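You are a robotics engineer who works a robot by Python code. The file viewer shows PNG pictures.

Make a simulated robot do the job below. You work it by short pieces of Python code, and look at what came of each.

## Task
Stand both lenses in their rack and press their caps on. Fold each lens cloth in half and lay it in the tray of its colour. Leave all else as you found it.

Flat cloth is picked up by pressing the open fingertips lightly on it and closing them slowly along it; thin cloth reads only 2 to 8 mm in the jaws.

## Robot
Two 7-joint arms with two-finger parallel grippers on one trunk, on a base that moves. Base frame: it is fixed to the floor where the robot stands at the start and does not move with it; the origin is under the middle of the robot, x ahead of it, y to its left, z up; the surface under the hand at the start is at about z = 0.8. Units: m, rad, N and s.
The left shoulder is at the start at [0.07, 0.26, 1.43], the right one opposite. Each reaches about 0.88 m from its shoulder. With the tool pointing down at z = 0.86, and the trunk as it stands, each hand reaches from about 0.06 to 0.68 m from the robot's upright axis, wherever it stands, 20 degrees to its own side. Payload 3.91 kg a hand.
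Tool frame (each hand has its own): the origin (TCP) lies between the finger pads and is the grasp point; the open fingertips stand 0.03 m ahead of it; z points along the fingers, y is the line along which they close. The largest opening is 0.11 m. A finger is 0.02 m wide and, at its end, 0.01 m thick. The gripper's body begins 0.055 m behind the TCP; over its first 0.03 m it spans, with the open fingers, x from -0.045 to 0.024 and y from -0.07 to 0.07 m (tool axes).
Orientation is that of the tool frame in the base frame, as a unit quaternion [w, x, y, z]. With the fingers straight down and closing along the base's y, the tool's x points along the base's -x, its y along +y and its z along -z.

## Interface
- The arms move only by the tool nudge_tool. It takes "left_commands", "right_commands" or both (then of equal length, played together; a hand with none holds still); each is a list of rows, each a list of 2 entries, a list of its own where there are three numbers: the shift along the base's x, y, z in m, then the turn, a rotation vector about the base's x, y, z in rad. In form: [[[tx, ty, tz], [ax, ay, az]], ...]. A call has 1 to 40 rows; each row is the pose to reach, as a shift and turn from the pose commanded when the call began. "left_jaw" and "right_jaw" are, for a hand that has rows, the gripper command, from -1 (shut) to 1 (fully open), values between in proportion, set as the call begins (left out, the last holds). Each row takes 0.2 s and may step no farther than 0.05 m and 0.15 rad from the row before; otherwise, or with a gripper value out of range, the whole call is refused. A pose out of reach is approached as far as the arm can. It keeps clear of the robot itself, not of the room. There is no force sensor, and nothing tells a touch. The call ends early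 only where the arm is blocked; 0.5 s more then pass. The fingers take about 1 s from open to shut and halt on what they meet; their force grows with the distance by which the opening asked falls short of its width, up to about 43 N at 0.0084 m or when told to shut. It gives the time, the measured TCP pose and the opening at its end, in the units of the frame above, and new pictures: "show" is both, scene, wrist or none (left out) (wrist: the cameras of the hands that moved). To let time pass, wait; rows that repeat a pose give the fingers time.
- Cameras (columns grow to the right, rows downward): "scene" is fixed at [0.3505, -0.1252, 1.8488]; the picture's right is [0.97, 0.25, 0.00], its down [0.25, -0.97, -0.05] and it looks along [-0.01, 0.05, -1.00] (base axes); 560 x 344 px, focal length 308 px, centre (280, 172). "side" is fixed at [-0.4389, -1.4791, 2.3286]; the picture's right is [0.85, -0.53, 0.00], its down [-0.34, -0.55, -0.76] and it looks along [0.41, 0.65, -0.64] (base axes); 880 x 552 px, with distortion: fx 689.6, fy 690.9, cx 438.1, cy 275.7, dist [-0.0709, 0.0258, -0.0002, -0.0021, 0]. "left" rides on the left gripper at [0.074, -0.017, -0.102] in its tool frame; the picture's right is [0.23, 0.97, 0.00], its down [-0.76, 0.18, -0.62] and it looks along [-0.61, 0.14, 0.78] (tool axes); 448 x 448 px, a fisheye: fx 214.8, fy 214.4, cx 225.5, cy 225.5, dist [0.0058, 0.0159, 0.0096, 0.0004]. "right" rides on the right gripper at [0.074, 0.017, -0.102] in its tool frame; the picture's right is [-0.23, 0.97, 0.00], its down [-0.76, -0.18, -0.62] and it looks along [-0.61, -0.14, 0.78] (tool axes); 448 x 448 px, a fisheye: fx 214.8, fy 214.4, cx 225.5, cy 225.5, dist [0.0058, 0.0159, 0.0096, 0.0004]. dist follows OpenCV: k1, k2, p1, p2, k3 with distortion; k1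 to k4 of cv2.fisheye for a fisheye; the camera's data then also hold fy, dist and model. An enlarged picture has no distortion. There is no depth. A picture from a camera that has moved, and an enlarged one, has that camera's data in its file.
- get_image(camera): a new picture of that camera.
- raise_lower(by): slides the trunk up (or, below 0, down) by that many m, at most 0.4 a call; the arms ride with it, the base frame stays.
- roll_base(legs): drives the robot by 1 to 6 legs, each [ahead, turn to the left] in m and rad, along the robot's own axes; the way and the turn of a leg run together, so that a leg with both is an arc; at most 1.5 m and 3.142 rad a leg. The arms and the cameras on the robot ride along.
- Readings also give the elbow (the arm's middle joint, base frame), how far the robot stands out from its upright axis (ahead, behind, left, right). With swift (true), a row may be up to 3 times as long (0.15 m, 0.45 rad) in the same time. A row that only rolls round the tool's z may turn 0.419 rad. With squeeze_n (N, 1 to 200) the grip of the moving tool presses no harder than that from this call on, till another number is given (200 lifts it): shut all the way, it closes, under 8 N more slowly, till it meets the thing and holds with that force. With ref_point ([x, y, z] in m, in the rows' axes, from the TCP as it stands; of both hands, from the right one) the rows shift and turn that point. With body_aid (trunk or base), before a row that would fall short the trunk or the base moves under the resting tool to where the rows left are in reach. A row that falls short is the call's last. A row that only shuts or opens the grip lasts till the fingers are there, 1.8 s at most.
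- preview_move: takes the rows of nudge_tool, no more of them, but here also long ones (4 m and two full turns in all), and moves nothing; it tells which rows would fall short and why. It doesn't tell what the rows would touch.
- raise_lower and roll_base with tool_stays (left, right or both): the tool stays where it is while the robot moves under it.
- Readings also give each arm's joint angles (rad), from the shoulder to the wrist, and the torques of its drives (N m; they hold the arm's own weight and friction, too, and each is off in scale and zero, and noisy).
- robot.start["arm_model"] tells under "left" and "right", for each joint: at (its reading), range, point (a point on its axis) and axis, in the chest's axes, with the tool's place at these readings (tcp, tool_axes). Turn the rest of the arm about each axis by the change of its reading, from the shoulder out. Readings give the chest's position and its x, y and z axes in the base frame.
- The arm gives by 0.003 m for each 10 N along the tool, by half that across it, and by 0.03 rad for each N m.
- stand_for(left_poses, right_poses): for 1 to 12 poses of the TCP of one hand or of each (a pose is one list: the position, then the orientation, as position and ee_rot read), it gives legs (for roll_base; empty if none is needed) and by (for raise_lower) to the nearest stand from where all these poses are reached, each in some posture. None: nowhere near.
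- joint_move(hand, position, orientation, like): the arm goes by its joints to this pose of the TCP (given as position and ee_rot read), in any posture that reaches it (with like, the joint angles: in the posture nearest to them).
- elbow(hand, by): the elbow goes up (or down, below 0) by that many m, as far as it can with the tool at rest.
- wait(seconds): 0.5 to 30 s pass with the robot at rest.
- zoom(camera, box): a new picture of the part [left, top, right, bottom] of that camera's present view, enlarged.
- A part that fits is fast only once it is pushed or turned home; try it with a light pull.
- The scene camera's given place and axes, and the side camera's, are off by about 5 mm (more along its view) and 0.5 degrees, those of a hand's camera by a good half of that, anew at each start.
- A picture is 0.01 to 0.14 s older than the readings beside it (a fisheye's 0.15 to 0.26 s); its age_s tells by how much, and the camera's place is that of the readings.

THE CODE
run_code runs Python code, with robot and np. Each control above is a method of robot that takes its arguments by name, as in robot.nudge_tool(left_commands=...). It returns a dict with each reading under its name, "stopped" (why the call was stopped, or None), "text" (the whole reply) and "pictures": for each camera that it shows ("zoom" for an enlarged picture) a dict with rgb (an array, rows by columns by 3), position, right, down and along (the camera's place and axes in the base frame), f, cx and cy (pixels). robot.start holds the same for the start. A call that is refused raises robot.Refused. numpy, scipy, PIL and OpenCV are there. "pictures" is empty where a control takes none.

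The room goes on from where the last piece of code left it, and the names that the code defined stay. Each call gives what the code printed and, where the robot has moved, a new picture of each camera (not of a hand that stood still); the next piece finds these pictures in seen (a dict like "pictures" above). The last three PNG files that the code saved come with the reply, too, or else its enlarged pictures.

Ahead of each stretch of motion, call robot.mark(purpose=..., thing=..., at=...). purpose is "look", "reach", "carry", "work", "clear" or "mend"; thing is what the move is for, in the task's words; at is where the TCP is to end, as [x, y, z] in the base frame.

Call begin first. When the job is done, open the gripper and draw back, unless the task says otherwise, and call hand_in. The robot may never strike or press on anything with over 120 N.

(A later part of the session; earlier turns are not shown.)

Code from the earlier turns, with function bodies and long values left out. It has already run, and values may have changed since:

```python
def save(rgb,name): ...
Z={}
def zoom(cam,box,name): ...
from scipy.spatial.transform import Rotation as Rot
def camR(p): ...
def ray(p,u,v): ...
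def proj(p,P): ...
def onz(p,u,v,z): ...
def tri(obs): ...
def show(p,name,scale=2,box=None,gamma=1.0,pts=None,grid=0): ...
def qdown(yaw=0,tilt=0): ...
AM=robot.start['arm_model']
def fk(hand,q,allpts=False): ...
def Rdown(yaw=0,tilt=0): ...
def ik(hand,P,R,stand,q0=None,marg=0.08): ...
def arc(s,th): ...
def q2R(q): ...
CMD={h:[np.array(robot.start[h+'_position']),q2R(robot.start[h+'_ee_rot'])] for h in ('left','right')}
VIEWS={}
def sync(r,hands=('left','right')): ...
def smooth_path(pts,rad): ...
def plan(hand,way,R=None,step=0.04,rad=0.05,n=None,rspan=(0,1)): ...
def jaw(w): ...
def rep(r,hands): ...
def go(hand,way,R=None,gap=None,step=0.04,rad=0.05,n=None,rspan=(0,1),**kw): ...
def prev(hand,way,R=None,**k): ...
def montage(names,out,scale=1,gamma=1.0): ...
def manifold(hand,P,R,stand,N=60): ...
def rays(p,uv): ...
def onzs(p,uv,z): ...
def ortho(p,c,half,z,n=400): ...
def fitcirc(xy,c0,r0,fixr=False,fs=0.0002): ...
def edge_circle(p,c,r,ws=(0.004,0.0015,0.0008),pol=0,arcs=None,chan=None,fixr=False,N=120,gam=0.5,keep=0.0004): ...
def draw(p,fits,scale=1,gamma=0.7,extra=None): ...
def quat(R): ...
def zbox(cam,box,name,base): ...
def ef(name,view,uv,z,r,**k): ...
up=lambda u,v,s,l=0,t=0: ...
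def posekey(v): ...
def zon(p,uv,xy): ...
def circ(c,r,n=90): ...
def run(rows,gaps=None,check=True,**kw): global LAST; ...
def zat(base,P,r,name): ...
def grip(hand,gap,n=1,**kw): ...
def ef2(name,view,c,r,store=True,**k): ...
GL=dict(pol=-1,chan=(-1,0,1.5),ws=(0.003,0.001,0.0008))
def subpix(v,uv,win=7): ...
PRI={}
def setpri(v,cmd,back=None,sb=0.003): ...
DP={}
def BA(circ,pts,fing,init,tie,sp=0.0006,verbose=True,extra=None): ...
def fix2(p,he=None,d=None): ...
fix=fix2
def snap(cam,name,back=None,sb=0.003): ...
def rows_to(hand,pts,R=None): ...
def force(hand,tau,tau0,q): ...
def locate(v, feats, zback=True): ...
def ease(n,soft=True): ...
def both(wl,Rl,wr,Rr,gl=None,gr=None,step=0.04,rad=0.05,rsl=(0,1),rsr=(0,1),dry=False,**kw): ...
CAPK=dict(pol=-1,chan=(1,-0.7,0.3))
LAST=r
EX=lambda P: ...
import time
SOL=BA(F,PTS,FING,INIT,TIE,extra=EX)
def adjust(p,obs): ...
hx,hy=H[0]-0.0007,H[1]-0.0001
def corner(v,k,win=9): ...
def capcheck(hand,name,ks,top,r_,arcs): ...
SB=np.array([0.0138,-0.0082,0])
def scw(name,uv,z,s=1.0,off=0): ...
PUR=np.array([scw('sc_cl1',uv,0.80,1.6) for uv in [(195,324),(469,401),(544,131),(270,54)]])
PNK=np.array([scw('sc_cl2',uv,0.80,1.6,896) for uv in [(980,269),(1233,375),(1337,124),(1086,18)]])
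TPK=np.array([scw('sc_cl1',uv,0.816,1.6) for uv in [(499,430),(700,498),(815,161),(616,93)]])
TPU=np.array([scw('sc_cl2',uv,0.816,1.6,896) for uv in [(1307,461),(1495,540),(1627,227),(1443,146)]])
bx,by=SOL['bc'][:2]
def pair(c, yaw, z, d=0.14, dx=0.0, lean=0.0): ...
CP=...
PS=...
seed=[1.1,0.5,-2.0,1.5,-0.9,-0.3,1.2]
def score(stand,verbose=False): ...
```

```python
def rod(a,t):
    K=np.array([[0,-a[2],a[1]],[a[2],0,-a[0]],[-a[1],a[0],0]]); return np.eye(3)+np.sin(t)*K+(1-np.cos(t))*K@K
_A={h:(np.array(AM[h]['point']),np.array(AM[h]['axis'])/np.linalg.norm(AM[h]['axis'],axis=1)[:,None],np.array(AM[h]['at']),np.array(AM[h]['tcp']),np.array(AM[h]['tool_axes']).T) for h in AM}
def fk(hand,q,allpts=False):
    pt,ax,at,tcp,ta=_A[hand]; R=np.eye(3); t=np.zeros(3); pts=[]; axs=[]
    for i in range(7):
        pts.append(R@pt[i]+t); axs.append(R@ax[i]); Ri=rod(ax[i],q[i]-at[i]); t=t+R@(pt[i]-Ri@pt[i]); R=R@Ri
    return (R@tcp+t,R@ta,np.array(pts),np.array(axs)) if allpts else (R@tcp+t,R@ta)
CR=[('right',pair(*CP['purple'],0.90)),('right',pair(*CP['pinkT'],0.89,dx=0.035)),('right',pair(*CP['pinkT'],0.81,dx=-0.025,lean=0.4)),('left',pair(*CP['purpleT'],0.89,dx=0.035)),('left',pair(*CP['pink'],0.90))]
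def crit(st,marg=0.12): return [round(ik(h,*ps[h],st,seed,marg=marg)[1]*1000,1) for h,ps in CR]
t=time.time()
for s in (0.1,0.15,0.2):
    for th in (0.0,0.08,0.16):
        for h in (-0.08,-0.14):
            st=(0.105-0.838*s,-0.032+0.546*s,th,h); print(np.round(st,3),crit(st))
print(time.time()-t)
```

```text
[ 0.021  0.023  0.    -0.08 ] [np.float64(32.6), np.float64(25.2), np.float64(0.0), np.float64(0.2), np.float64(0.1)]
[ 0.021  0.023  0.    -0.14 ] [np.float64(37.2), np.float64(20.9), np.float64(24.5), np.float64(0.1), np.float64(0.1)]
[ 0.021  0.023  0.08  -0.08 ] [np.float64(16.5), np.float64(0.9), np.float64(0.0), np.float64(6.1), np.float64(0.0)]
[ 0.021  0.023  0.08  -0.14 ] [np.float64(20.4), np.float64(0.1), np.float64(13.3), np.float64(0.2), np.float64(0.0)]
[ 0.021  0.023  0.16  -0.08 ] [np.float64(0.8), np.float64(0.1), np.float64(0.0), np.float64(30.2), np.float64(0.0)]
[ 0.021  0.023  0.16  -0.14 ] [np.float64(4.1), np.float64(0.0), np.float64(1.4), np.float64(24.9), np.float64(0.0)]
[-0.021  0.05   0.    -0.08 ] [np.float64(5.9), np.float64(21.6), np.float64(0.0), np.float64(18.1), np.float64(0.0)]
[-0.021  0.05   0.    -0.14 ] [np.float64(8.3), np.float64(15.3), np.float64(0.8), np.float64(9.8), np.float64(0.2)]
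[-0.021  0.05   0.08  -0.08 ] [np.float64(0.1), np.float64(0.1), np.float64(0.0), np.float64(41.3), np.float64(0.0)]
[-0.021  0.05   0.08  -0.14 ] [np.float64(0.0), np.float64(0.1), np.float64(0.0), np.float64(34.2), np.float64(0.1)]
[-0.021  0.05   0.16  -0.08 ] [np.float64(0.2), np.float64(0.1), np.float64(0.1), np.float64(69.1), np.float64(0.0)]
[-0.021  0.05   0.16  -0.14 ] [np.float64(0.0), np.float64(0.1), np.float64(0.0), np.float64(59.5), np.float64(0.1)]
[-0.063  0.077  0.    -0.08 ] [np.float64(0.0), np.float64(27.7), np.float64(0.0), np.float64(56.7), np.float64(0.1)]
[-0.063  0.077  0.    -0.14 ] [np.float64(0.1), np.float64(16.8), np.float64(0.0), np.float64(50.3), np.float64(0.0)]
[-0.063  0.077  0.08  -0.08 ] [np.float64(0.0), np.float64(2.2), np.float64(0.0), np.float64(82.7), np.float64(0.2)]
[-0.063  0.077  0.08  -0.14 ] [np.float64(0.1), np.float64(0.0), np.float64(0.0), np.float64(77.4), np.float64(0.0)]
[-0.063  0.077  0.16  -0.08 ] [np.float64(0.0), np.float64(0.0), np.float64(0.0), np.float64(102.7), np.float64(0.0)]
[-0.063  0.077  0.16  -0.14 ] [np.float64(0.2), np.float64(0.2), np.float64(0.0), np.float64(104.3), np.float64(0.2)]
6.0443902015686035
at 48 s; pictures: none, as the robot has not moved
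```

```python
for st in [(0.019,-0.019,0.27,0),(0.04,-0.022,0.25,0)]:
    print(st); score(st,True)
    for n,P,yaw in [('bcap',(bx,by,0.832),0.7),('blens',(0.478,-0.357,0.885),0.35)]:
        q,e,el=ik('right',P,Rdown(yaw),st,LAST['right_joint angles']); print(n,round(e,4),q.round(2),el.round(2))
print(); score((0.03,-0.02,-0.15,0),True)
robot.mark(purpose='clear',thing='small cap',at=[0.42,-0.21,0.95])
r=go('left',[(hx-0.004,hy+0.005,0.925),(0.42,-0.21,0.95)],Rdown(-1.45),rad=0.03,rspan=(0.25,1))
```

```text
(0.019, -0.019, 0.27, 0)
   pink left 0.0 [ 0.96 -0.13 -2.1   1.4  -1.04 -0.53  1.15] [0.32 0.25 1.2 ]
   pink right 0.0001 [ 0.85  0.34 -2.04  1.83 -1.01 -0.83  1.82] [ 0.44 -0.28  1.18]
   pinkH left 0.0 [ 1.16 -0.14 -1.99  1.76 -1.29 -0.47  1.5 ] [0.36 0.26 1.27]
   pinkH right 0.0 [ 1.09  0.24 -2.07  2.21 -1.37 -0.74  2.42] [ 0.49 -0.23  1.24]
   purple left 0.0 [ 1.07  0.45 -2.15  1.64 -0.79 -0.49  0.84] [0.27 0.47 1.25]
   purple right 0.0 [ 0.89 -0.26 -1.96  1.1  -1.09 -0.49  1.65] [ 0.38 -0.06  1.2 ]
   purpleH left 0.0 [ 1.27  0.52 -2.07  1.98 -1.06 -0.49  1.11] [0.28 0.49 1.31]
   purpleH right 0.0001 [ 1.1  -0.25 -1.87  1.47 -1.35 -0.43  2.02] [ 0.43 -0.05  1.26]
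   pinkTH left 0.0001 [ 1.33  0.14 -2.08  1.02 -0.99  0.05  0.61] [0.36 0.37 1.32]
   pinkTH right 0.0 [ 1.22 -0.2  -1.9   0.8  -1.15 -0.08  1.4 ] [ 0.45 -0.06  1.29]
   pinkT left 0.0 [ 1.11  0.39 -2.17  1.41 -0.38 -0.54  0.52] [0.29 0.45 1.25]
   pinkT right 0.0 [ 0.95 -0.28 -2.    0.87 -1.   -0.71  1.55] [ 0.39 -0.05  1.21]
   purpleTH left 0.0724 [ 0.81 -0.3  -0.64  0.61 -1.14 -1.26 -0.15] [0.33 0.2  1.23]
   purpleTH right 0.0 [ 1.25  0.58 -1.92  1.61 -1.05 -0.29  1.43] [ 0.51 -0.34  1.31]
   purpleT left 0.0 [ 1.01 -0.26 -2.15  0.99 -0.66 -0.54  0.8 ] [0.33 0.21 1.23]
   purpleT right 0.0 [ 0.97  0.46 -2.04  1.67 -0.83 -1.    1.53] [ 0.47 -0.31  1.22]
bcap 0.0001 [ 0.71  0.72 -1.95  1.97 -0.78 -0.93  2.12] [ 0.4  -0.42  1.19]
blens 0.0 [ 0.95  1.08 -1.8   1.71 -0.82 -0.37  2.  ] [ 0.4  -0.52  1.31]
(0.04, -0.022, 0.25, 0)
   pink left 0.0 [ 0.94 -0.1  -2.11  1.48 -1.05 -0.58  1.21] [0.34 0.26 1.2 ]
   pink right 0.0 [ 0.83  0.3  -2.04  1.84 -1.05 -0.86  1.87] [ 0.45 -0.27  1.17]
   pinkH left 0.0 [ 1.14 -0.12 -2.01  1.83 -1.32 -0.51  1.59] [0.38 0.26 1.26]
   pinkH right 0.0 [ 1.09  0.15 -2.14  2.23 -1.37 -0.75  2.52] [ 0.5  -0.21  1.24]
   purple left 0.0 [ 1.05  0.5  -2.16  1.71 -0.77 -0.55  0.85] [0.29 0.47 1.24]
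   purple right 0.0002 [ 0.87 -0.3  -1.97  1.09 -1.11 -0.51  1.67] [ 0.39 -0.06  1.19]
   purpleH left 0.0 [ 1.25  0.57 -2.09  2.05 -1.05 -0.55  1.15] [0.3  0.5  1.31]
   purpleH right 0.0003 [ 1.09 -0.29 -1.88  1.47 -1.36 -0.44  2.05] [ 0.44 -0.05  1.26]
   pinkTH left 0.0 [ 1.33  0.23 -2.06  1.18 -0.98 -0.02  0.67] [0.38 0.39 1.33]
   pinkTH right 0.0 [ 1.21 -0.22 -1.89  0.85 -1.16 -0.12  1.44] [ 0.47 -0.07  1.29]
   pinkT left 0.0 [ 1.1   0.45 -2.19  1.5  -0.34 -0.6   0.51] [0.3  0.46 1.25]
   pinkT right 0.0 [ 0.91 -0.3  -1.94  0.88 -1.02 -0.79  1.52] [ 0.4  -0.05  1.2 ]
   purpleTH left 0.0319 [ 0.92 -0.3  -1.04  0.6  -1.26 -0.89  0.17] [0.35 0.19 1.21]
   purpleTH right 0.0 [ 1.24  0.56 -1.92  1.66 -1.06 -0.33  1.48] [ 0.52 -0.35  1.31]
   purpleT left 0.0001 [ 1.01 -0.21 -2.15  1.11 -0.67 -0.63  0.86] [0.36 0.22 1.22]
   purpleT right 0.0 [ 0.95  0.42 -2.04  1.69 -0.89 -1.04  1.59] [ 0.48 -0.31  1.21]
bcap 0.0 [ 0.69  0.68 -1.97  1.99 -0.79 -0.98  2.15] [ 0.41 -0.42  1.18]
blens 0.0002 [ 0.94  1.08 -1.8   1.76 -0.82 -0.42  2.03] [ 0.41 -0.53  1.3 ]

   pink left 0.0 [ 0.92  0.2  -2.08  1.73 -1.02 -0.73  1.49] [0.43 0.23 1.19]
   pink right 0.0001 [ 0.9   0.02 -2.05  1.59 -1.08 -0.68  1.55] [ 0.35 -0.31  1.18]
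   pinkH left 0.0 [ 1.13  0.15 -2.04  2.1  -1.33 -0.65  1.98] [0.47 0.21 1.25]
   pinkH right 0.0 [ 1.11 -0.02 -1.99  1.95 -1.37 -0.57  2.  ] [ 0.39 -0.3   1.25]
   purple left 0.0 [ 0.89  0.89 -2.17  1.91 -0.5  -0.71  0.87] [0.37 0.47 1.25]
   purple right 0.0352 [ 0.19 -0.3  -1.17  1.12 -0.33 -1.41 -0.18] [ 0.15 -0.16  1.08]
   purpleH left 0.0003 [ 1.1   1.01 -2.13  2.27 -0.88 -0.77  1.18] [0.37 0.5  1.31]
   purpleH right 0.0707 [ 0.75 -0.3  -1.58  1.33 -1.37 -0.8   1.33] [ 0.32 -0.18  1.17]
   pinkTH left 0.0 [ 1.31  0.8  -2.05  1.62 -0.9  -0.21  0.86] [0.44 0.44 1.34]
   pinkTH right 0.1127 [ 0.92 -0.3  -1.35  0.81 -1.26 -0.7   0.86] [ 0.35 -0.19  1.2 ]
   pinkT left 0.0 [ 0.98  0.87 -2.23  1.74 -0.07 -0.76  0.52] [0.38 0.47 1.27]
   pinkT right 0.054 [ 0.5  -0.3  -1.45  0.96 -0.18 -1.21  0.  ] [ 0.24 -0.17  1.11]
   purpleTH left 0.0003 [ 1.28  0.12 -1.95  1.22 -1.08 -0.14  1.11] [0.5  0.19 1.31]
   purpleTH right 0.0001 [ 1.26 -0.   -1.95  1.1  -1.1  -0.11  1.15] [ 0.42 -0.31  1.3 ]
   purpleT left 0.0001 [ 1.04  0.18 -2.09  1.46 -0.72 -0.84  1.15] [0.46 0.22 1.22]
   purpleT right 0.0002 [ 1.02  0.05 -2.07  1.36 -0.8  -0.82  1.23] [ 0.37 -0.33  1.22]
left t 50.0 pos [ 0.4202 -0.2091  0.9507] err(mm) [0.2 0.9 0.7] rot err [ 0.002 -0.004  0.002] gap 0.0618 stopped None
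    q [1.272, -0.01, -2.014, 1.735, -1.185, -0.368, 2.44] tau [19.56, -2.85, 7.77, 0.8, -0.19, 0.29, -0.03]
at 50 s; pictures: scene, left, side
```

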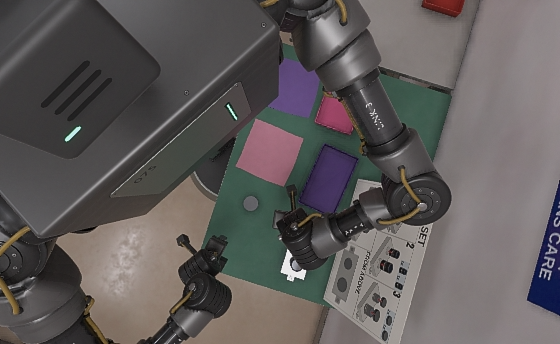

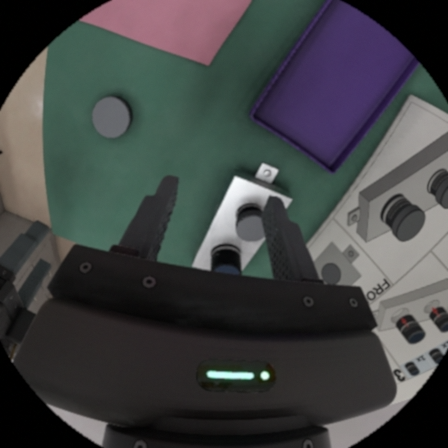

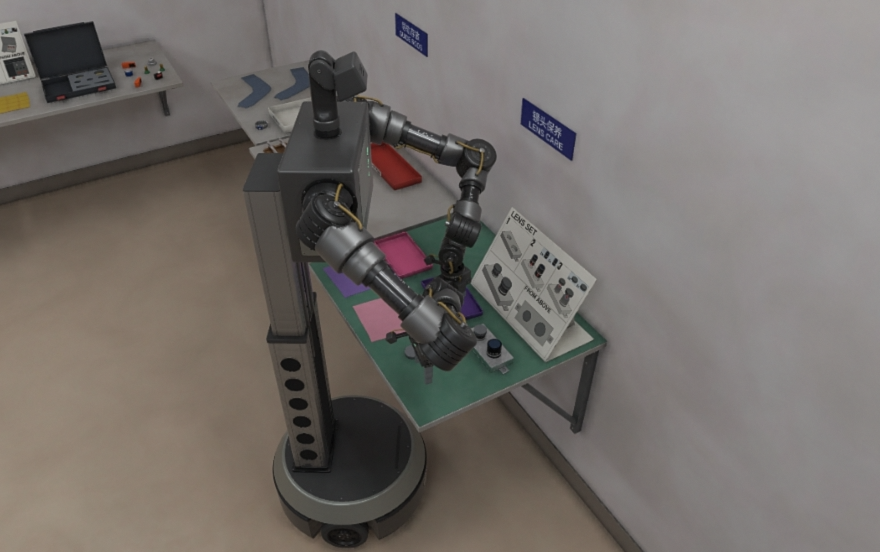

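```python
robot.mark(purpose='reach',thing='big cap',at=[float(bx),float(by),0.832])
r=robot.roll_base(legs=[[-0.085,0.875]]); LAST=r; print(r['text']); sync(r)
snap('right','r8'); show(VIEWS['r8'],'r8',2)
snap('left','l12'); show(VIEWS['l12'],'l12',2)
```

```text
time_s: 52.9
left_position: [0.3657, 0.1074, 0.9494]
left_ee_rot: [0.001, 0.287, 0.958, 0.0]
left_finger_gap: 0.0618
left_joint angles: [1.271, -0.01, -2.014, 1.731, -1.182, -0.368, 2.429]
left_joint torques: [19.22, -3.06, 7.76, 1.14, -0.2, 0.23, -0.1]
left_elbow: [0.3657, 0.3229, 1.3037]
right_position: [0.3596, -0.1409, 0.9263]
right_ee_rot: [-0.001, -0.319, 0.948, 0.0]
right_finger_gap: 0.0724
right_joint angles: [1.011, 0.572, -1.887, 2.133, -1.278, -0.726, 2.745]
right_joint torques: [15.12, 3.26, 4.51, 3.71, 0.36, 0.13, 0.02]
right_elbow: [0.4851, -0.3387, 1.2454]
trunk travel left (down, up): [-0.94, 0.0]
robot x, y, heading: [0.0264, -0.0193, 0.297]
stands out: [0.5, 0.284, 0.325, 0.514]
chest position: [0.0257, -0.0206, 1.4287]
chest axes: [[0.9563, 0.2922, -0.0004], [-0.2922, 0.9563, 0.0006], [0.0005, -0.0005, 1.0]]
r8 tcp by camera [ 0.3589 -0.1426  0.9257] err vs cmd mm [-0.7 -1.7 -0.6] rot [ 0.0031 -0.0008  0.0015]
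l12 tcp by camera [0.3679 0.1056 0.9485] err vs cmd mm [ 2.2 -1.8 -0.9] rot [ 0.     -0.0028  0.    ]
at 53 s; pictures: scene, right, left, side, r8.png, l12.png
```

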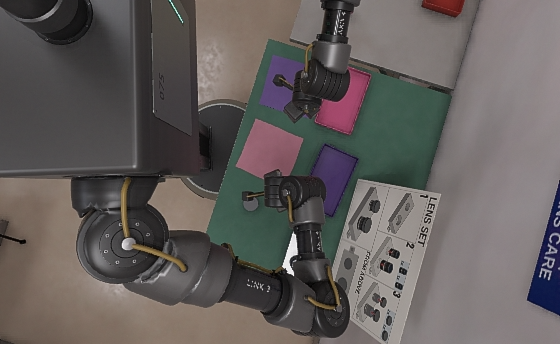

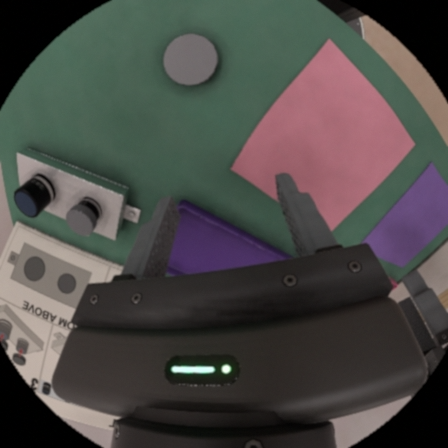

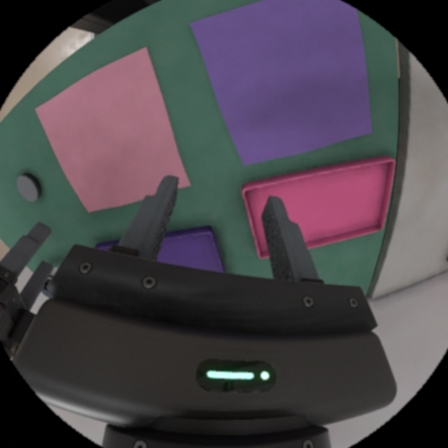

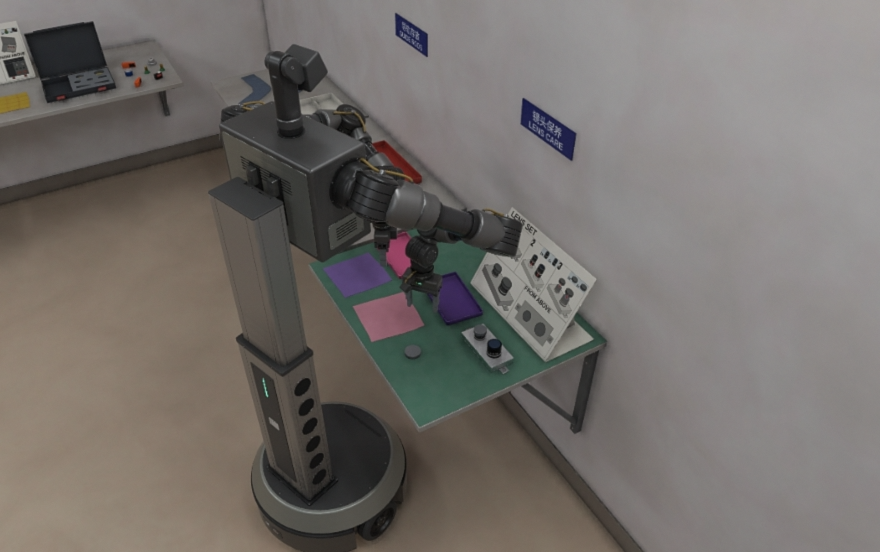

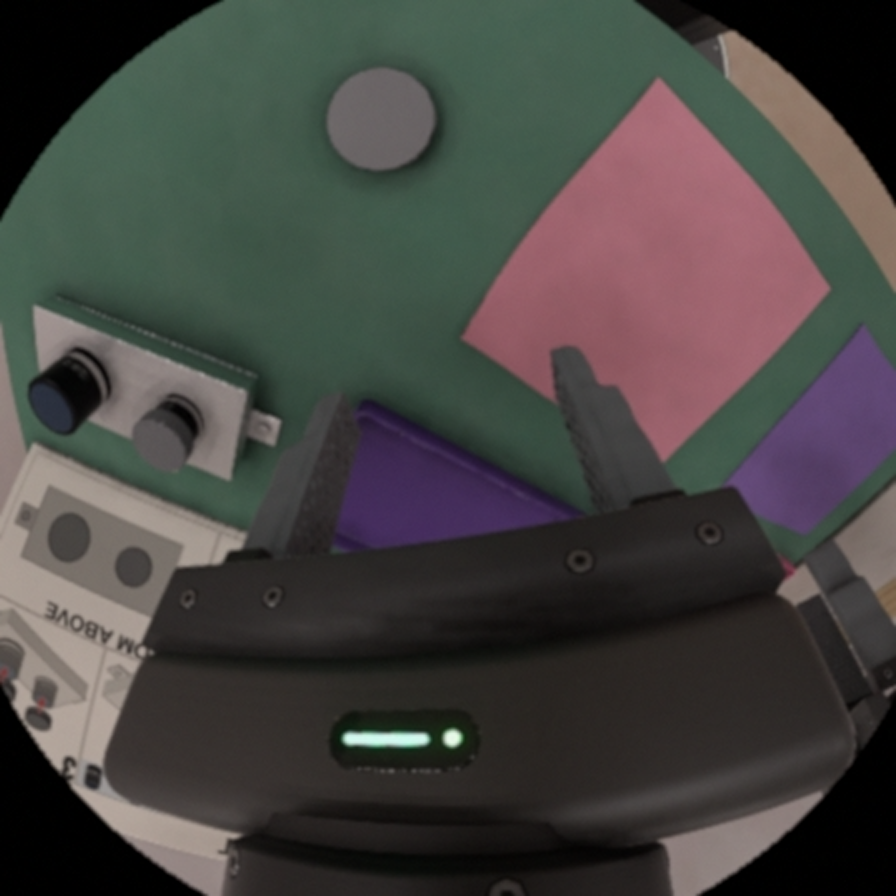

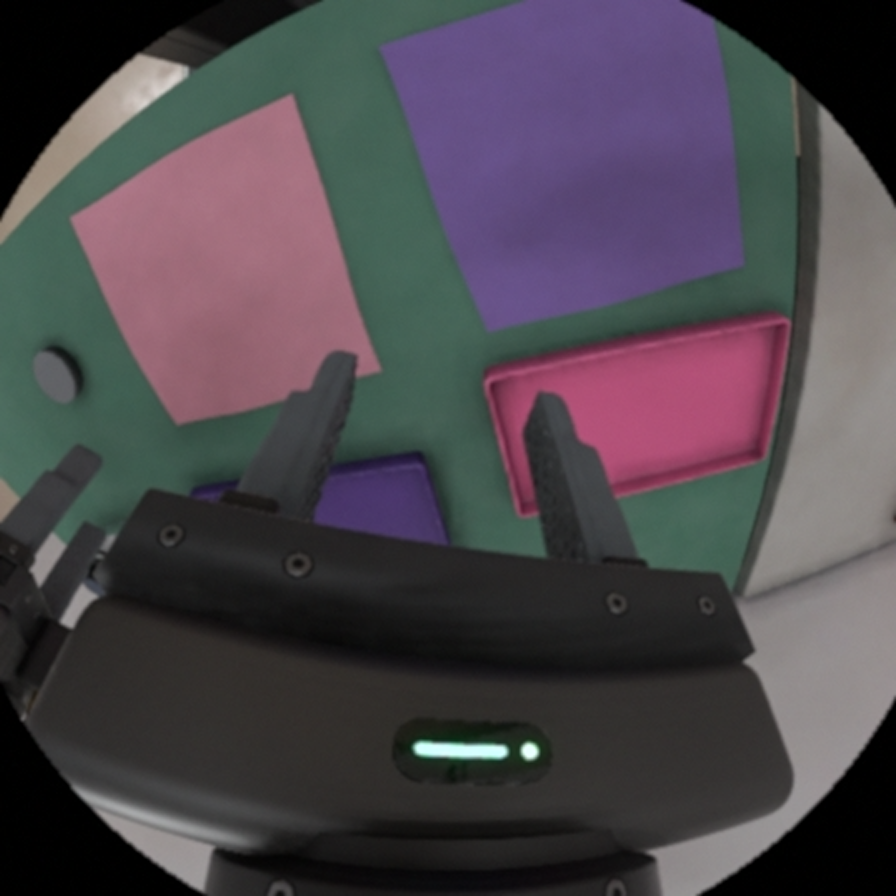

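```python
zat('r8',SOL['bc'],0.033,'r8_bc'); zat('r8',[0.4786,-0.357,0.855],0.035,'r8_bl'); zat('r8',[0.4827,-0.2777,0.845],0.035,'r8_sl')
f=ef2('bc','r8_bc',SOL['bc'],0.025,**CAPK)
P,d=locate('r8',[('c','r8_bc',f,SOL['bc'])]); print('tcp by cap',P,d)
CMD['right'][0]=(P+fix('r8')['tcp'])/2
CMD['right'][1]=(Rot.from_matrix([fix('r8')['Rt'],CMD['right'][1]]).mean()).as_matrix()
g=ef2('bg3','r8_bl',[0.4786,-0.357,0.862],0.018,**GL)
h_=ef2('sc2','r8_sl',[0.4827,-0.2777,0.852],0.0202,**CAPK)
montage([draw(fix('r8_bl'),[g]),draw(fix('r8_sl'),[h_])],'m1',1.5)
R8,L12=fix('r8'),fix('l12')
for a,b in [((659,76),(71,217)),((461,340),(177,425)),((831,289),(293,93)),((864,323),(380,47))]:
    print(tri([(R8,*up(*a,2)),(L12,*up(*b,2))]),onz(R8,*up(*a,2),0.80),onz(L12,*up(*b,2),0.80))
print('pink c3',onz(L12,*up(382,371,2),0.80),'purple',onz(L12,*up(488,332,2),0.80),onz(L12,*up(744,264,2),0.80))
Rb=Rdown(0.6); GB=np.array([bx,by,0.8313])
robot.mark(purpose='reach',thing='big cap',at=[float(v) for v in GB])
r=go('right',[(bx,by,0.885),GB],Rb,gap=0.07,step=0.03,rad=0.03)
snap('right','r9',(0,0,1)); zat('r9',SOL['bc'],0.042,'r9_bc')
f=ef2('bc','r9_bc',SOL['bc'],0.025,**CAPK)
P,d=locate('r9',[('c','r9_bc',f,SOL['bc'])]); print('tcp by cap',P,d,'cap top in tool',fix('r9')['Rt'].T@(SOL['bc'][:3]-P))
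montage([draw(fix('r9_bc'),[f])],'m2',1.5)
```

```text
bc r8_bc [ 0.2821 -0.2111  0.8106] r 0.02509 rms 0.00011 111 120
tcp by cap [ 0.3588 -0.1408  0.9253] [-0.0007  0.0005 -0.0009]
bg3 r8_bl [ 0.4789 -0.358   0.862 ] r 0.01815 rms 0.00014 120 120
sc2 r8_sl [ 0.4849 -0.2797  0.852 ] r 0.02071 rms 0.00018 98 117
(array([ 0.198 , -0.1031,  0.7998]), [0.0008, 0.0008]) [ 0.1972 -0.103   0.8   ] [ 0.1989 -0.1026  0.8   ]
(array([ 0.3752, -0.1279,  0.8023]), [0.0004, 0.0004]) [ 0.3765 -0.1274  0.8   ] [ 0.3755 -0.1301  0.8   ]
(array([0.2224, 0.0738, 0.8008]), [0.0004, 0.0004]) [0.2218 0.0748 0.8   ] [0.2226 0.0736 0.8   ]
(array([0.2199, 0.1251, 0.801 ]), [0.001, 0.001]) [0.2185 0.1268 0.8   ] [0.2207 0.1251 0.8   ]
pink c3 [0.3998 0.0483 0.8   ] purple [0.3982 0.1213 0.8   ] [0.3995 0.2995 0.8   ]
right t 55.0 pos [ 0.2821 -0.2112  0.8302] err(mm) [ 0.6 -0.8 -1.1] rot err [-0.003 -0.005  0.007] gap 0.0706 stopped None
    q [0.695, 0.731, -1.981, 1.986, -0.724, -0.96, 2.215] tau [8.7, 7.16, 0.88, 5.26, 0.2, -0.12, 0.08]
r9 tcp by camera [ 0.2814 -0.2115  0.8317] err vs cmd mm [-0.  -1.1  0.4] rot [-0.0014 -0.0048  0.0044]
bc r9_bc [ 0.2809 -0.2109  0.8106] r 0.02502 rms 0.00008 116 120
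tcp by cap [ 0.2823 -0.2103  0.831 ] [ 0.0007  0.0006 -0.0002] cap top in tool [0.0008 0.0005 0.0203]
at 55 s; pictures: scene, right, side, m1.png, m2.png
```

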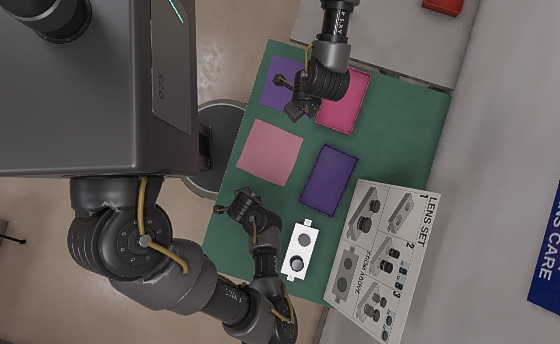

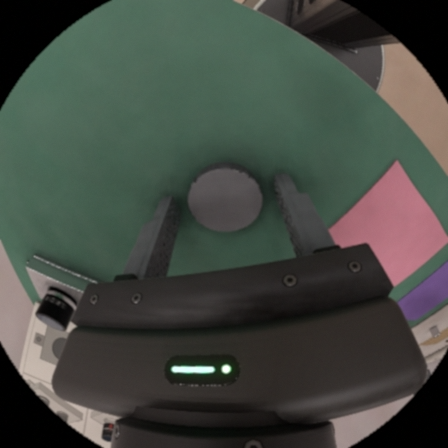

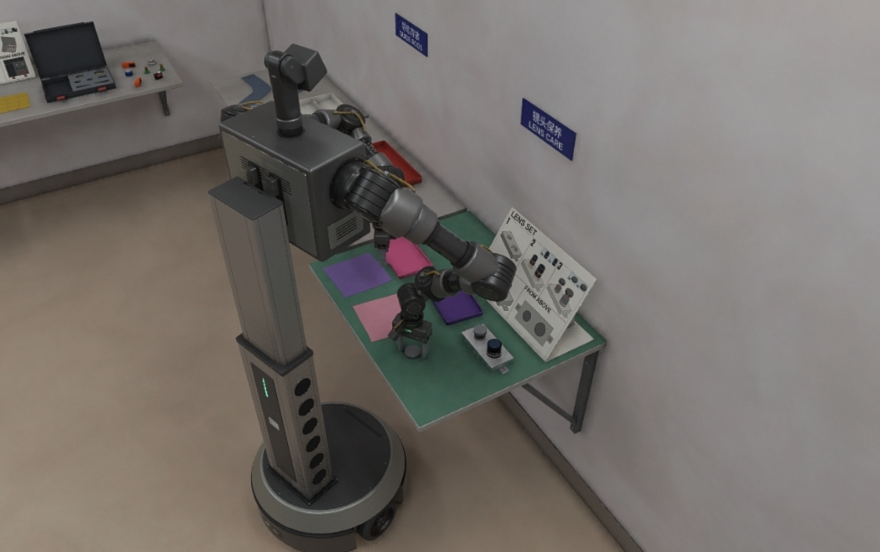

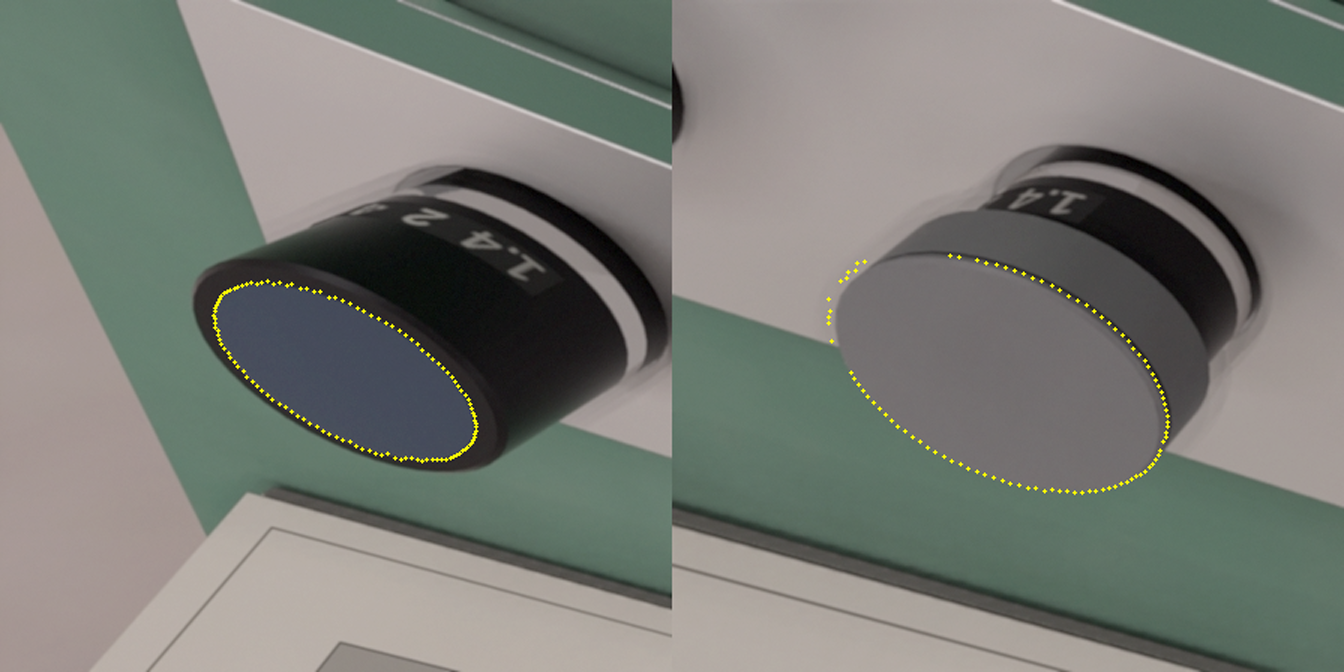

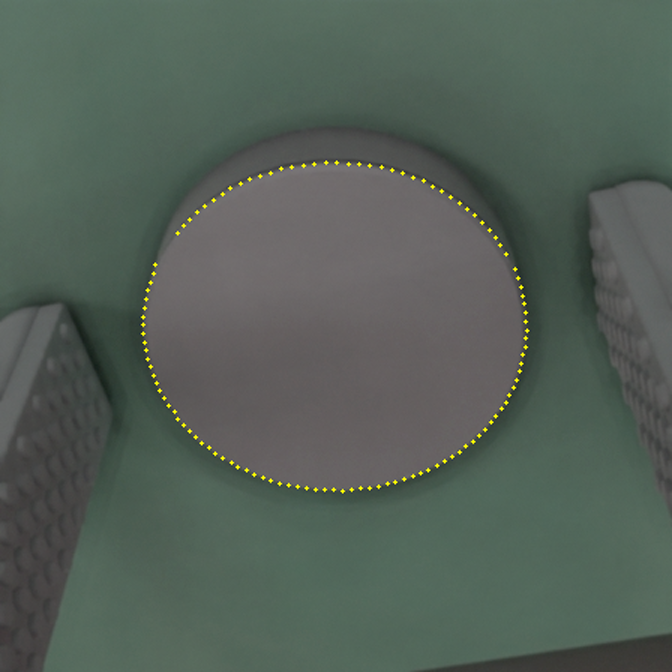

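```python
BL=np.array([0.4786,-0.3571,0.862]); topB=BL+[0,0,0.026]
HB=topB-Rb@[0.0008,0,0.0203]-[0.0008,0,0]; print(HB)
way=[GB+[0,0,0.075],(HB[0],HB[1],0.935),HB]
prev('right',way+[HB-[0,0,0.04]])
r=grip('right',0.0,squeeze_n=40)
if 0.046<r['right_finger_gap']<0.052:
    robot.mark(purpose='carry',thing='big cap',at=[float(HB[0]),float(HB[1]),0.884])
    r=go('right',way,rad=0.04)
    show(snap('right','r10',(0,0,1)),'r10',2)
    for k in('c1','c3','c4'): zat('r10',SOL[k],0.02,'r10_'+k)
    zat('r10',topB,0.032,'r10_cap'); zat('r10',BL,0.032,'r10_bl')
    montage([draw(fix('r10_c%d'%i),[],extra=[proj(fix('r10_c%d'%i),SOL['c%d'%i])]) for i in (1,3,4)],'m1')
    p=fix('r10_bl'); montage([draw(fix('r10_cap'),[]),draw(p,[],extra=[proj(p,circ(BL,0.018,40))])],'m2',1.8)
```

```text
[ 0.4785 -0.3566  0.9083]
every row is in reach
right t 56.3 pos [ 0.2824 -0.2109  0.8305] err(mm) [ 0.9 -0.5 -0.8] rot err [-0.003 -0.003 -0.003] gap 0.0481 stopped None
    q [0.693, 0.733, -1.977, 1.986, -0.728, -0.958, 2.22] tau [8.88, 7.89, 2.3, 4.85, 0.28, 0.01, -0.05]
right t 59.1 pos [ 0.4785 -0.3571  0.9079] err(mm) [ 0.  -0.5 -0.4] rot err [-0.003 -0.003 -0.003] gap 0.0481 stopped None
    q [1.004, 1.157, -1.833, 1.813, -0.836, -0.389, 1.806] tau [11.13, 9.28, 5.2, 1.53, 0.05, 0.09, 0.11]
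r10 tcp by camera [ 0.4782 -0.357   0.9079] err vs cmd mm [-0.3 -0.3 -0.4] rot [ 0.     -0.0021 -0.0004]
at 59 s; pictures: scene, right, side, r10.png, m1.png, m2.png
```

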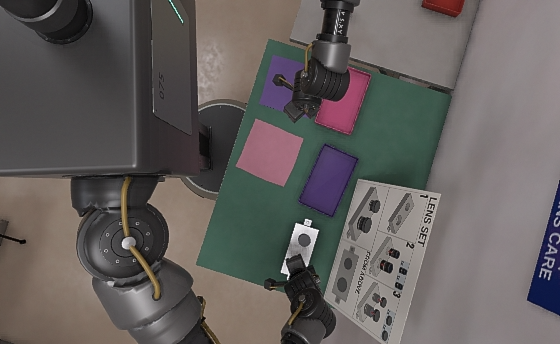

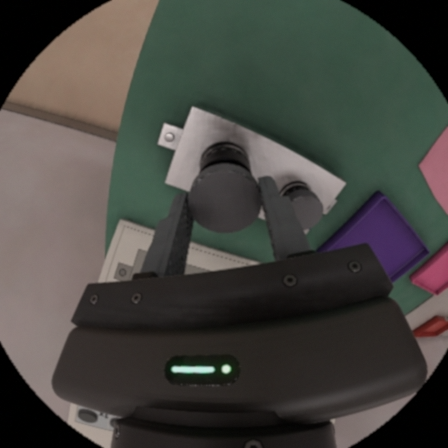

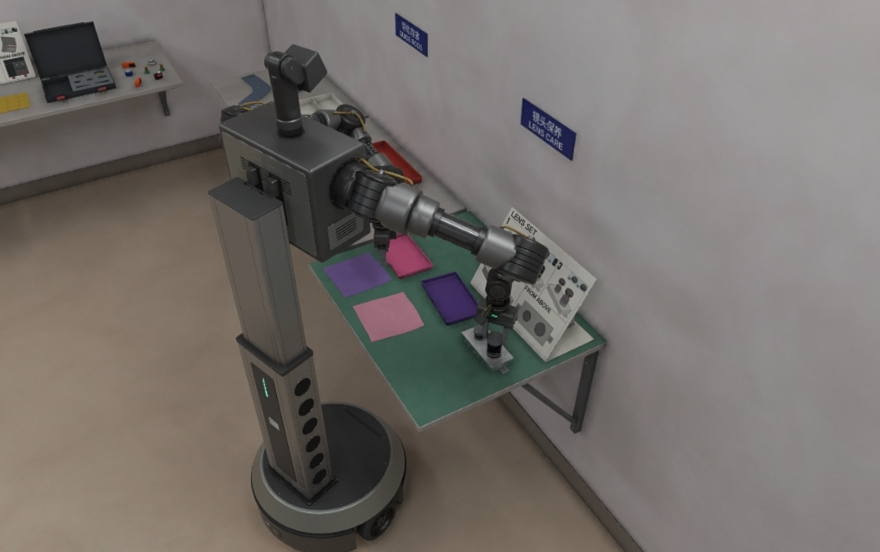

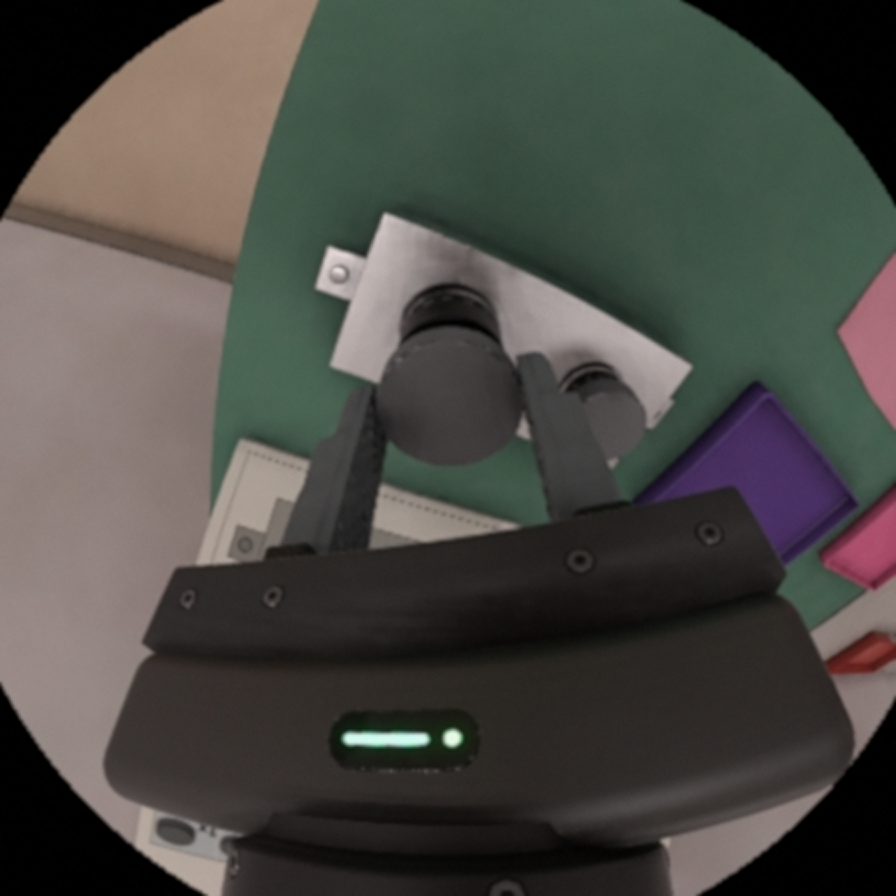

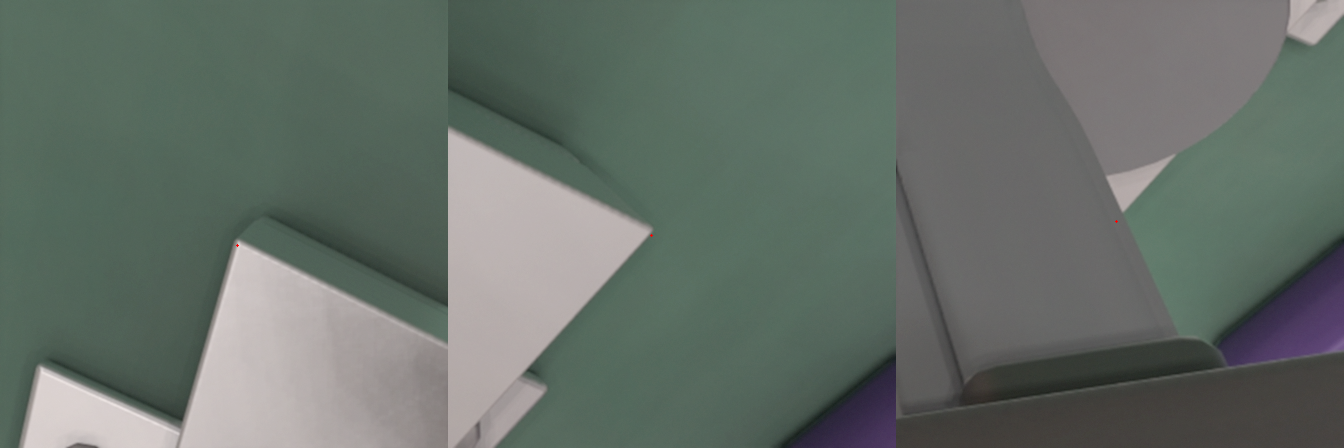

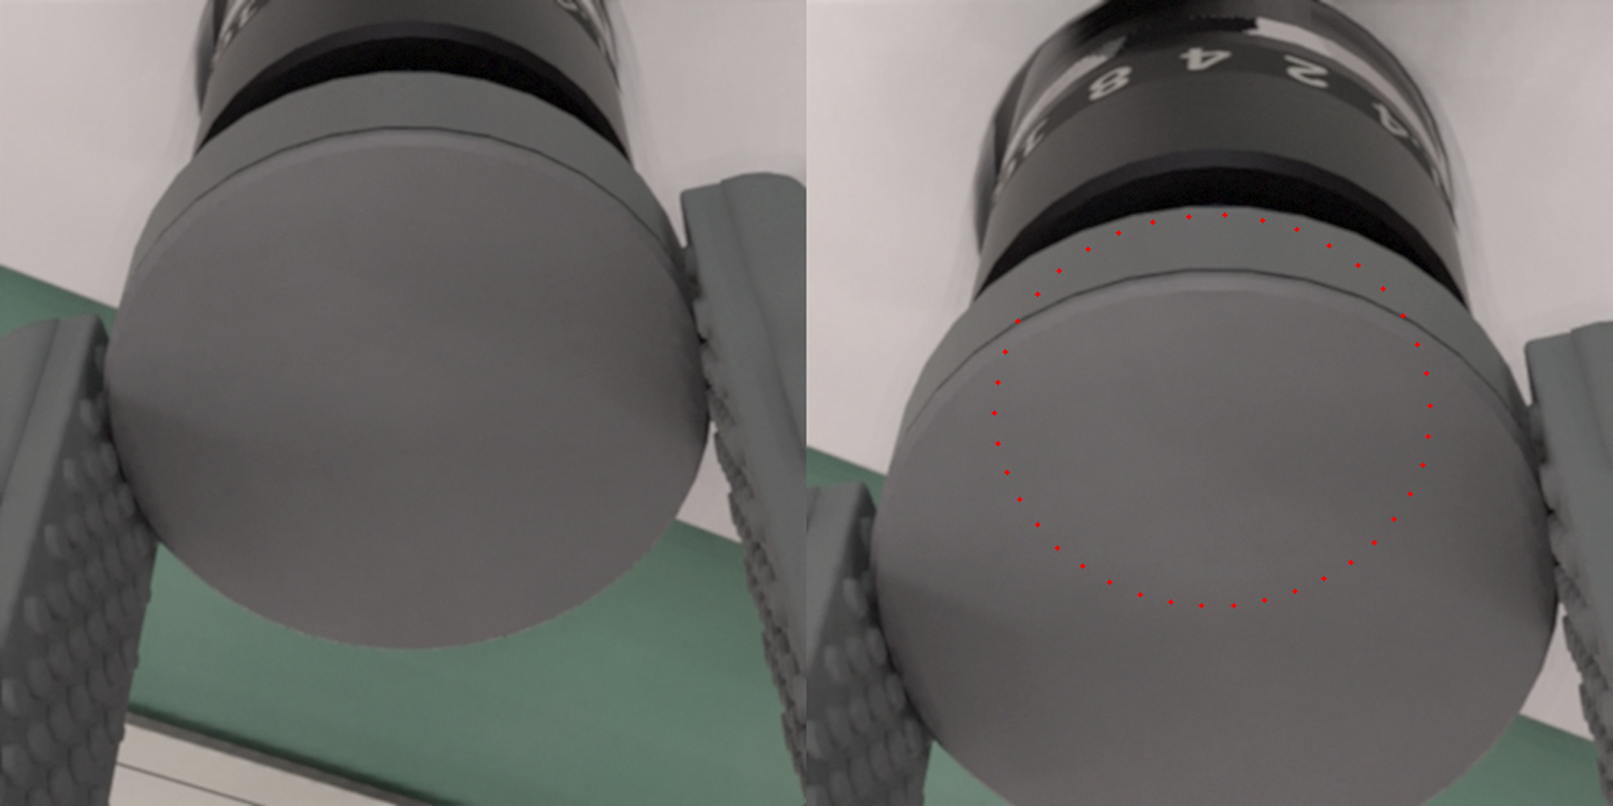

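```python
cs=[('c1',(237,240)),('c3',(653-448,230))]
P,d=locate('r10',[('p','r10_'+k,uv,SOL[k]) for k,uv in cs]); print('tcp',P,d,'cmd',CMD['right'][0])
DP[posekey('r10')]=np.r_[PRI[posekey('r10')][0]+d,0,0,0]
p=fix('r10_cap'); ct=p['tcp']+p['Rt']@[0.0008,0,0.0203]; print('cap by grasp',ct)
f=edge_circle(p,ct,0.025,ws=(0.001,0.0006),pol=0,arcs=[(155,275),(-20,85)]); print(f['c'],f['r'],f['rms'],f['n'])
q=fix('r10_bl'); g=edge_circle(q,BL-[0,0,0.001],0.0219,pol=1,ws=(0.001,0.0006),arcs=[(160,270)],fixr=True); print('lens rim',g['c'],g['rms'],g['n'])
montage([draw(p,[f]),draw(q,[g],gamma=0.5)],'m2',1.8)
```

```text
tcp [ 0.4789 -0.3567  0.9083] [0.0005 0.0001 0.0002] cmd [ 0.4785 -0.3566  0.9083]
cap by grasp [ 0.4783 -0.3572  0.888 ]
[ 0.4793 -0.3565  0.888 ] 0.025108095393120478 0.00012324677967227372 71
lens rim [ 0.4782 -0.3567  0.861 ] 7.098468676984225e-05 37
at 59 s; pictures: m2.png
```

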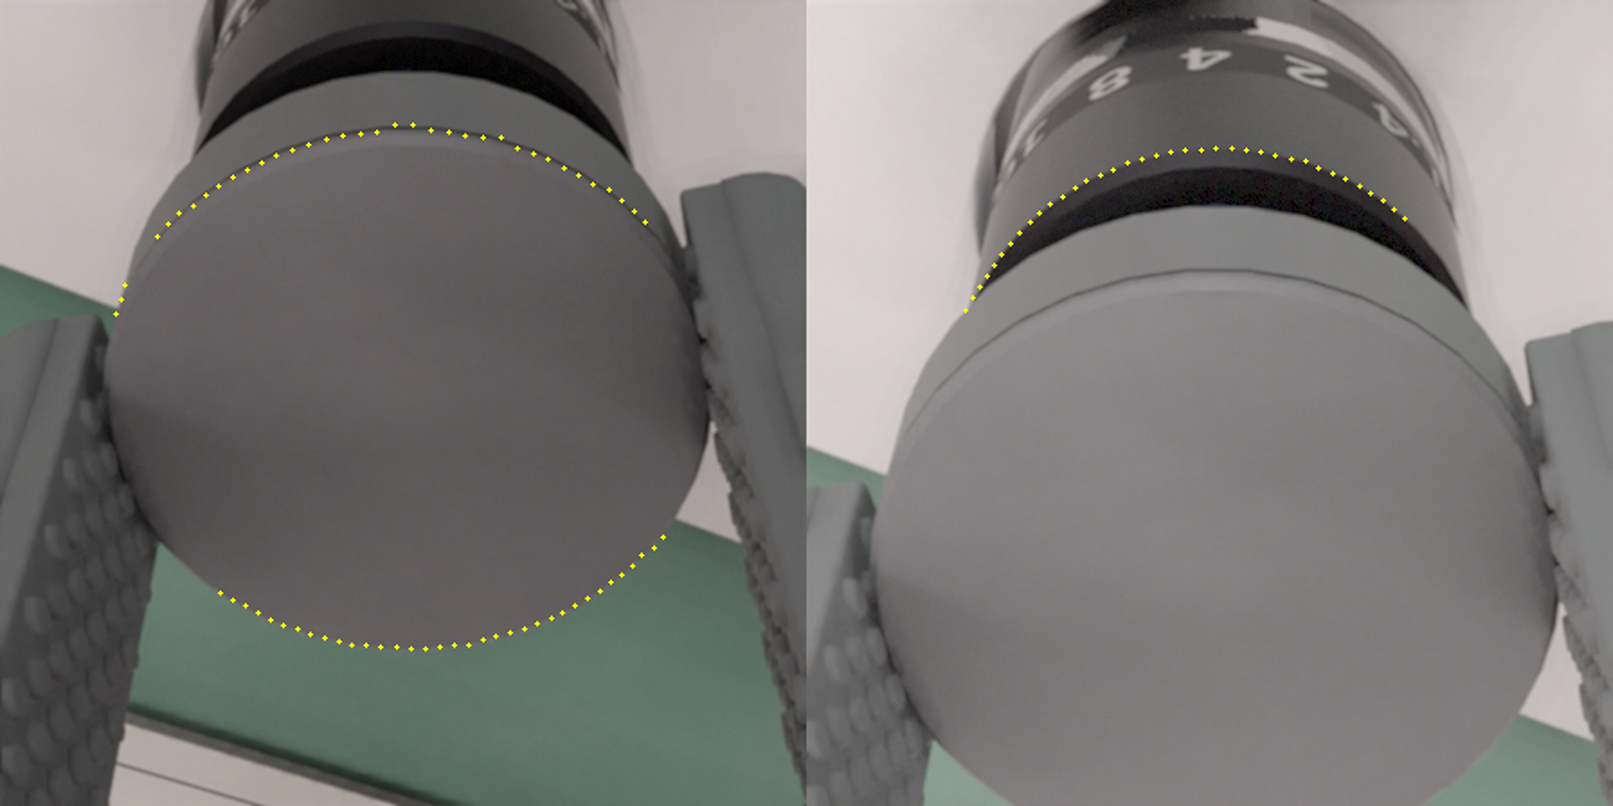

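```python
gx,gy=HB[0]-0.0007,HB[1]-0.0003
tau0=LAST['right_joint torques']
robot.mark(purpose='work',thing='big cap',at=[float(gx),float(gy),0.884])
r=run({'right':rows_to('right',[(gx,gy,z) for z in (0.904,0.899,0.894,0.890,0.886,0.8835,0.883)])})
print('force on hand',force('right',r['right_joint torques'],tau0,r['right_joint angles']))
if r['right_position'][2]<0.8875:
    r=run({'right':rows_to('right',[(gx,gy,z) for z in (0.880,0.877,0.875,0.8742)])})
    print('force on hand',force('right',r['right_joint torques'],tau0,r['right_joint angles']))
    snap('right','r11'); zbox('right',[178,135,278,235],'r11_z',VIEWS['r11'])
    r=run({'right':rows_to('right',[(gx,gy,z) for z in (0.879,0.884,0.8872,0.8875)])})
    print('force on hand',force('right',r['right_joint torques'],tau0,r['right_joint angles']))
    snap('right','r12'); zbox('right',[178,135,278,235],'r12_z',VIEWS['r12'])
    montage(['r11_z','r12_z'],'m2',2,gamma=0.7)
```

```text
right t 60.7 pos [ 0.4792 -0.3566  0.884 ] err(mm) [1.4 0.3 1. ] rot err [-0.005 -0.006 -0.003] gap 0.0481 stopped None
    q [0.953, 1.121, -1.836, 1.744, -0.775, -0.386, 1.768] tau [10.41, 8.96, 4.42, 1.42, -0.01, 0.12, 0.19]
force on hand [ 0.4 -0.1  2.5]
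right t 61.6 pos [ 0.4784 -0.3575  0.8831] err(mm) [ 0.6 -0.6  8.9] rot err [-0.005 -0.006 -0.003] gap 0.0481 stopped None
    q [0.948, 1.115, -1.833, 1.731, -0.771, -0.38, 1.763] tau [5.63, 4.86, 1.8, -0.1, 1.19, 0.19, 0.08]
force on hand [-2.4 -2.1 26.1]
r11 tcp by camera [ 0.4777 -0.3566  0.8826] err vs cmd mm [-0.   0.3  8.4] rot [-0.0016 -0.0046 -0.0029]
right t 62.7 pos [ 0.4788 -0.3575  0.8858] err(mm) [ 1.  -0.6 -1.7] rot err [-0.003 -0.003 -0.003] gap 0.0481 stopped None
    q [0.953, 1.124, -1.827, 1.751, -0.785, -0.387, 1.772] tau [12.5, 10.16, 4.99, 1.98, -0.01, 0.04, -0.07]
force on hand [ 0.9  0.4 -5.2]
r12 tcp by camera [ 0.4778 -0.3579  0.8876] err vs cmd mm [ 0.  -1.   0.1] rot [ 0.0004 -0.0027 -0.0005]
at 63 s; pictures: scene, right, side, m2.png
```

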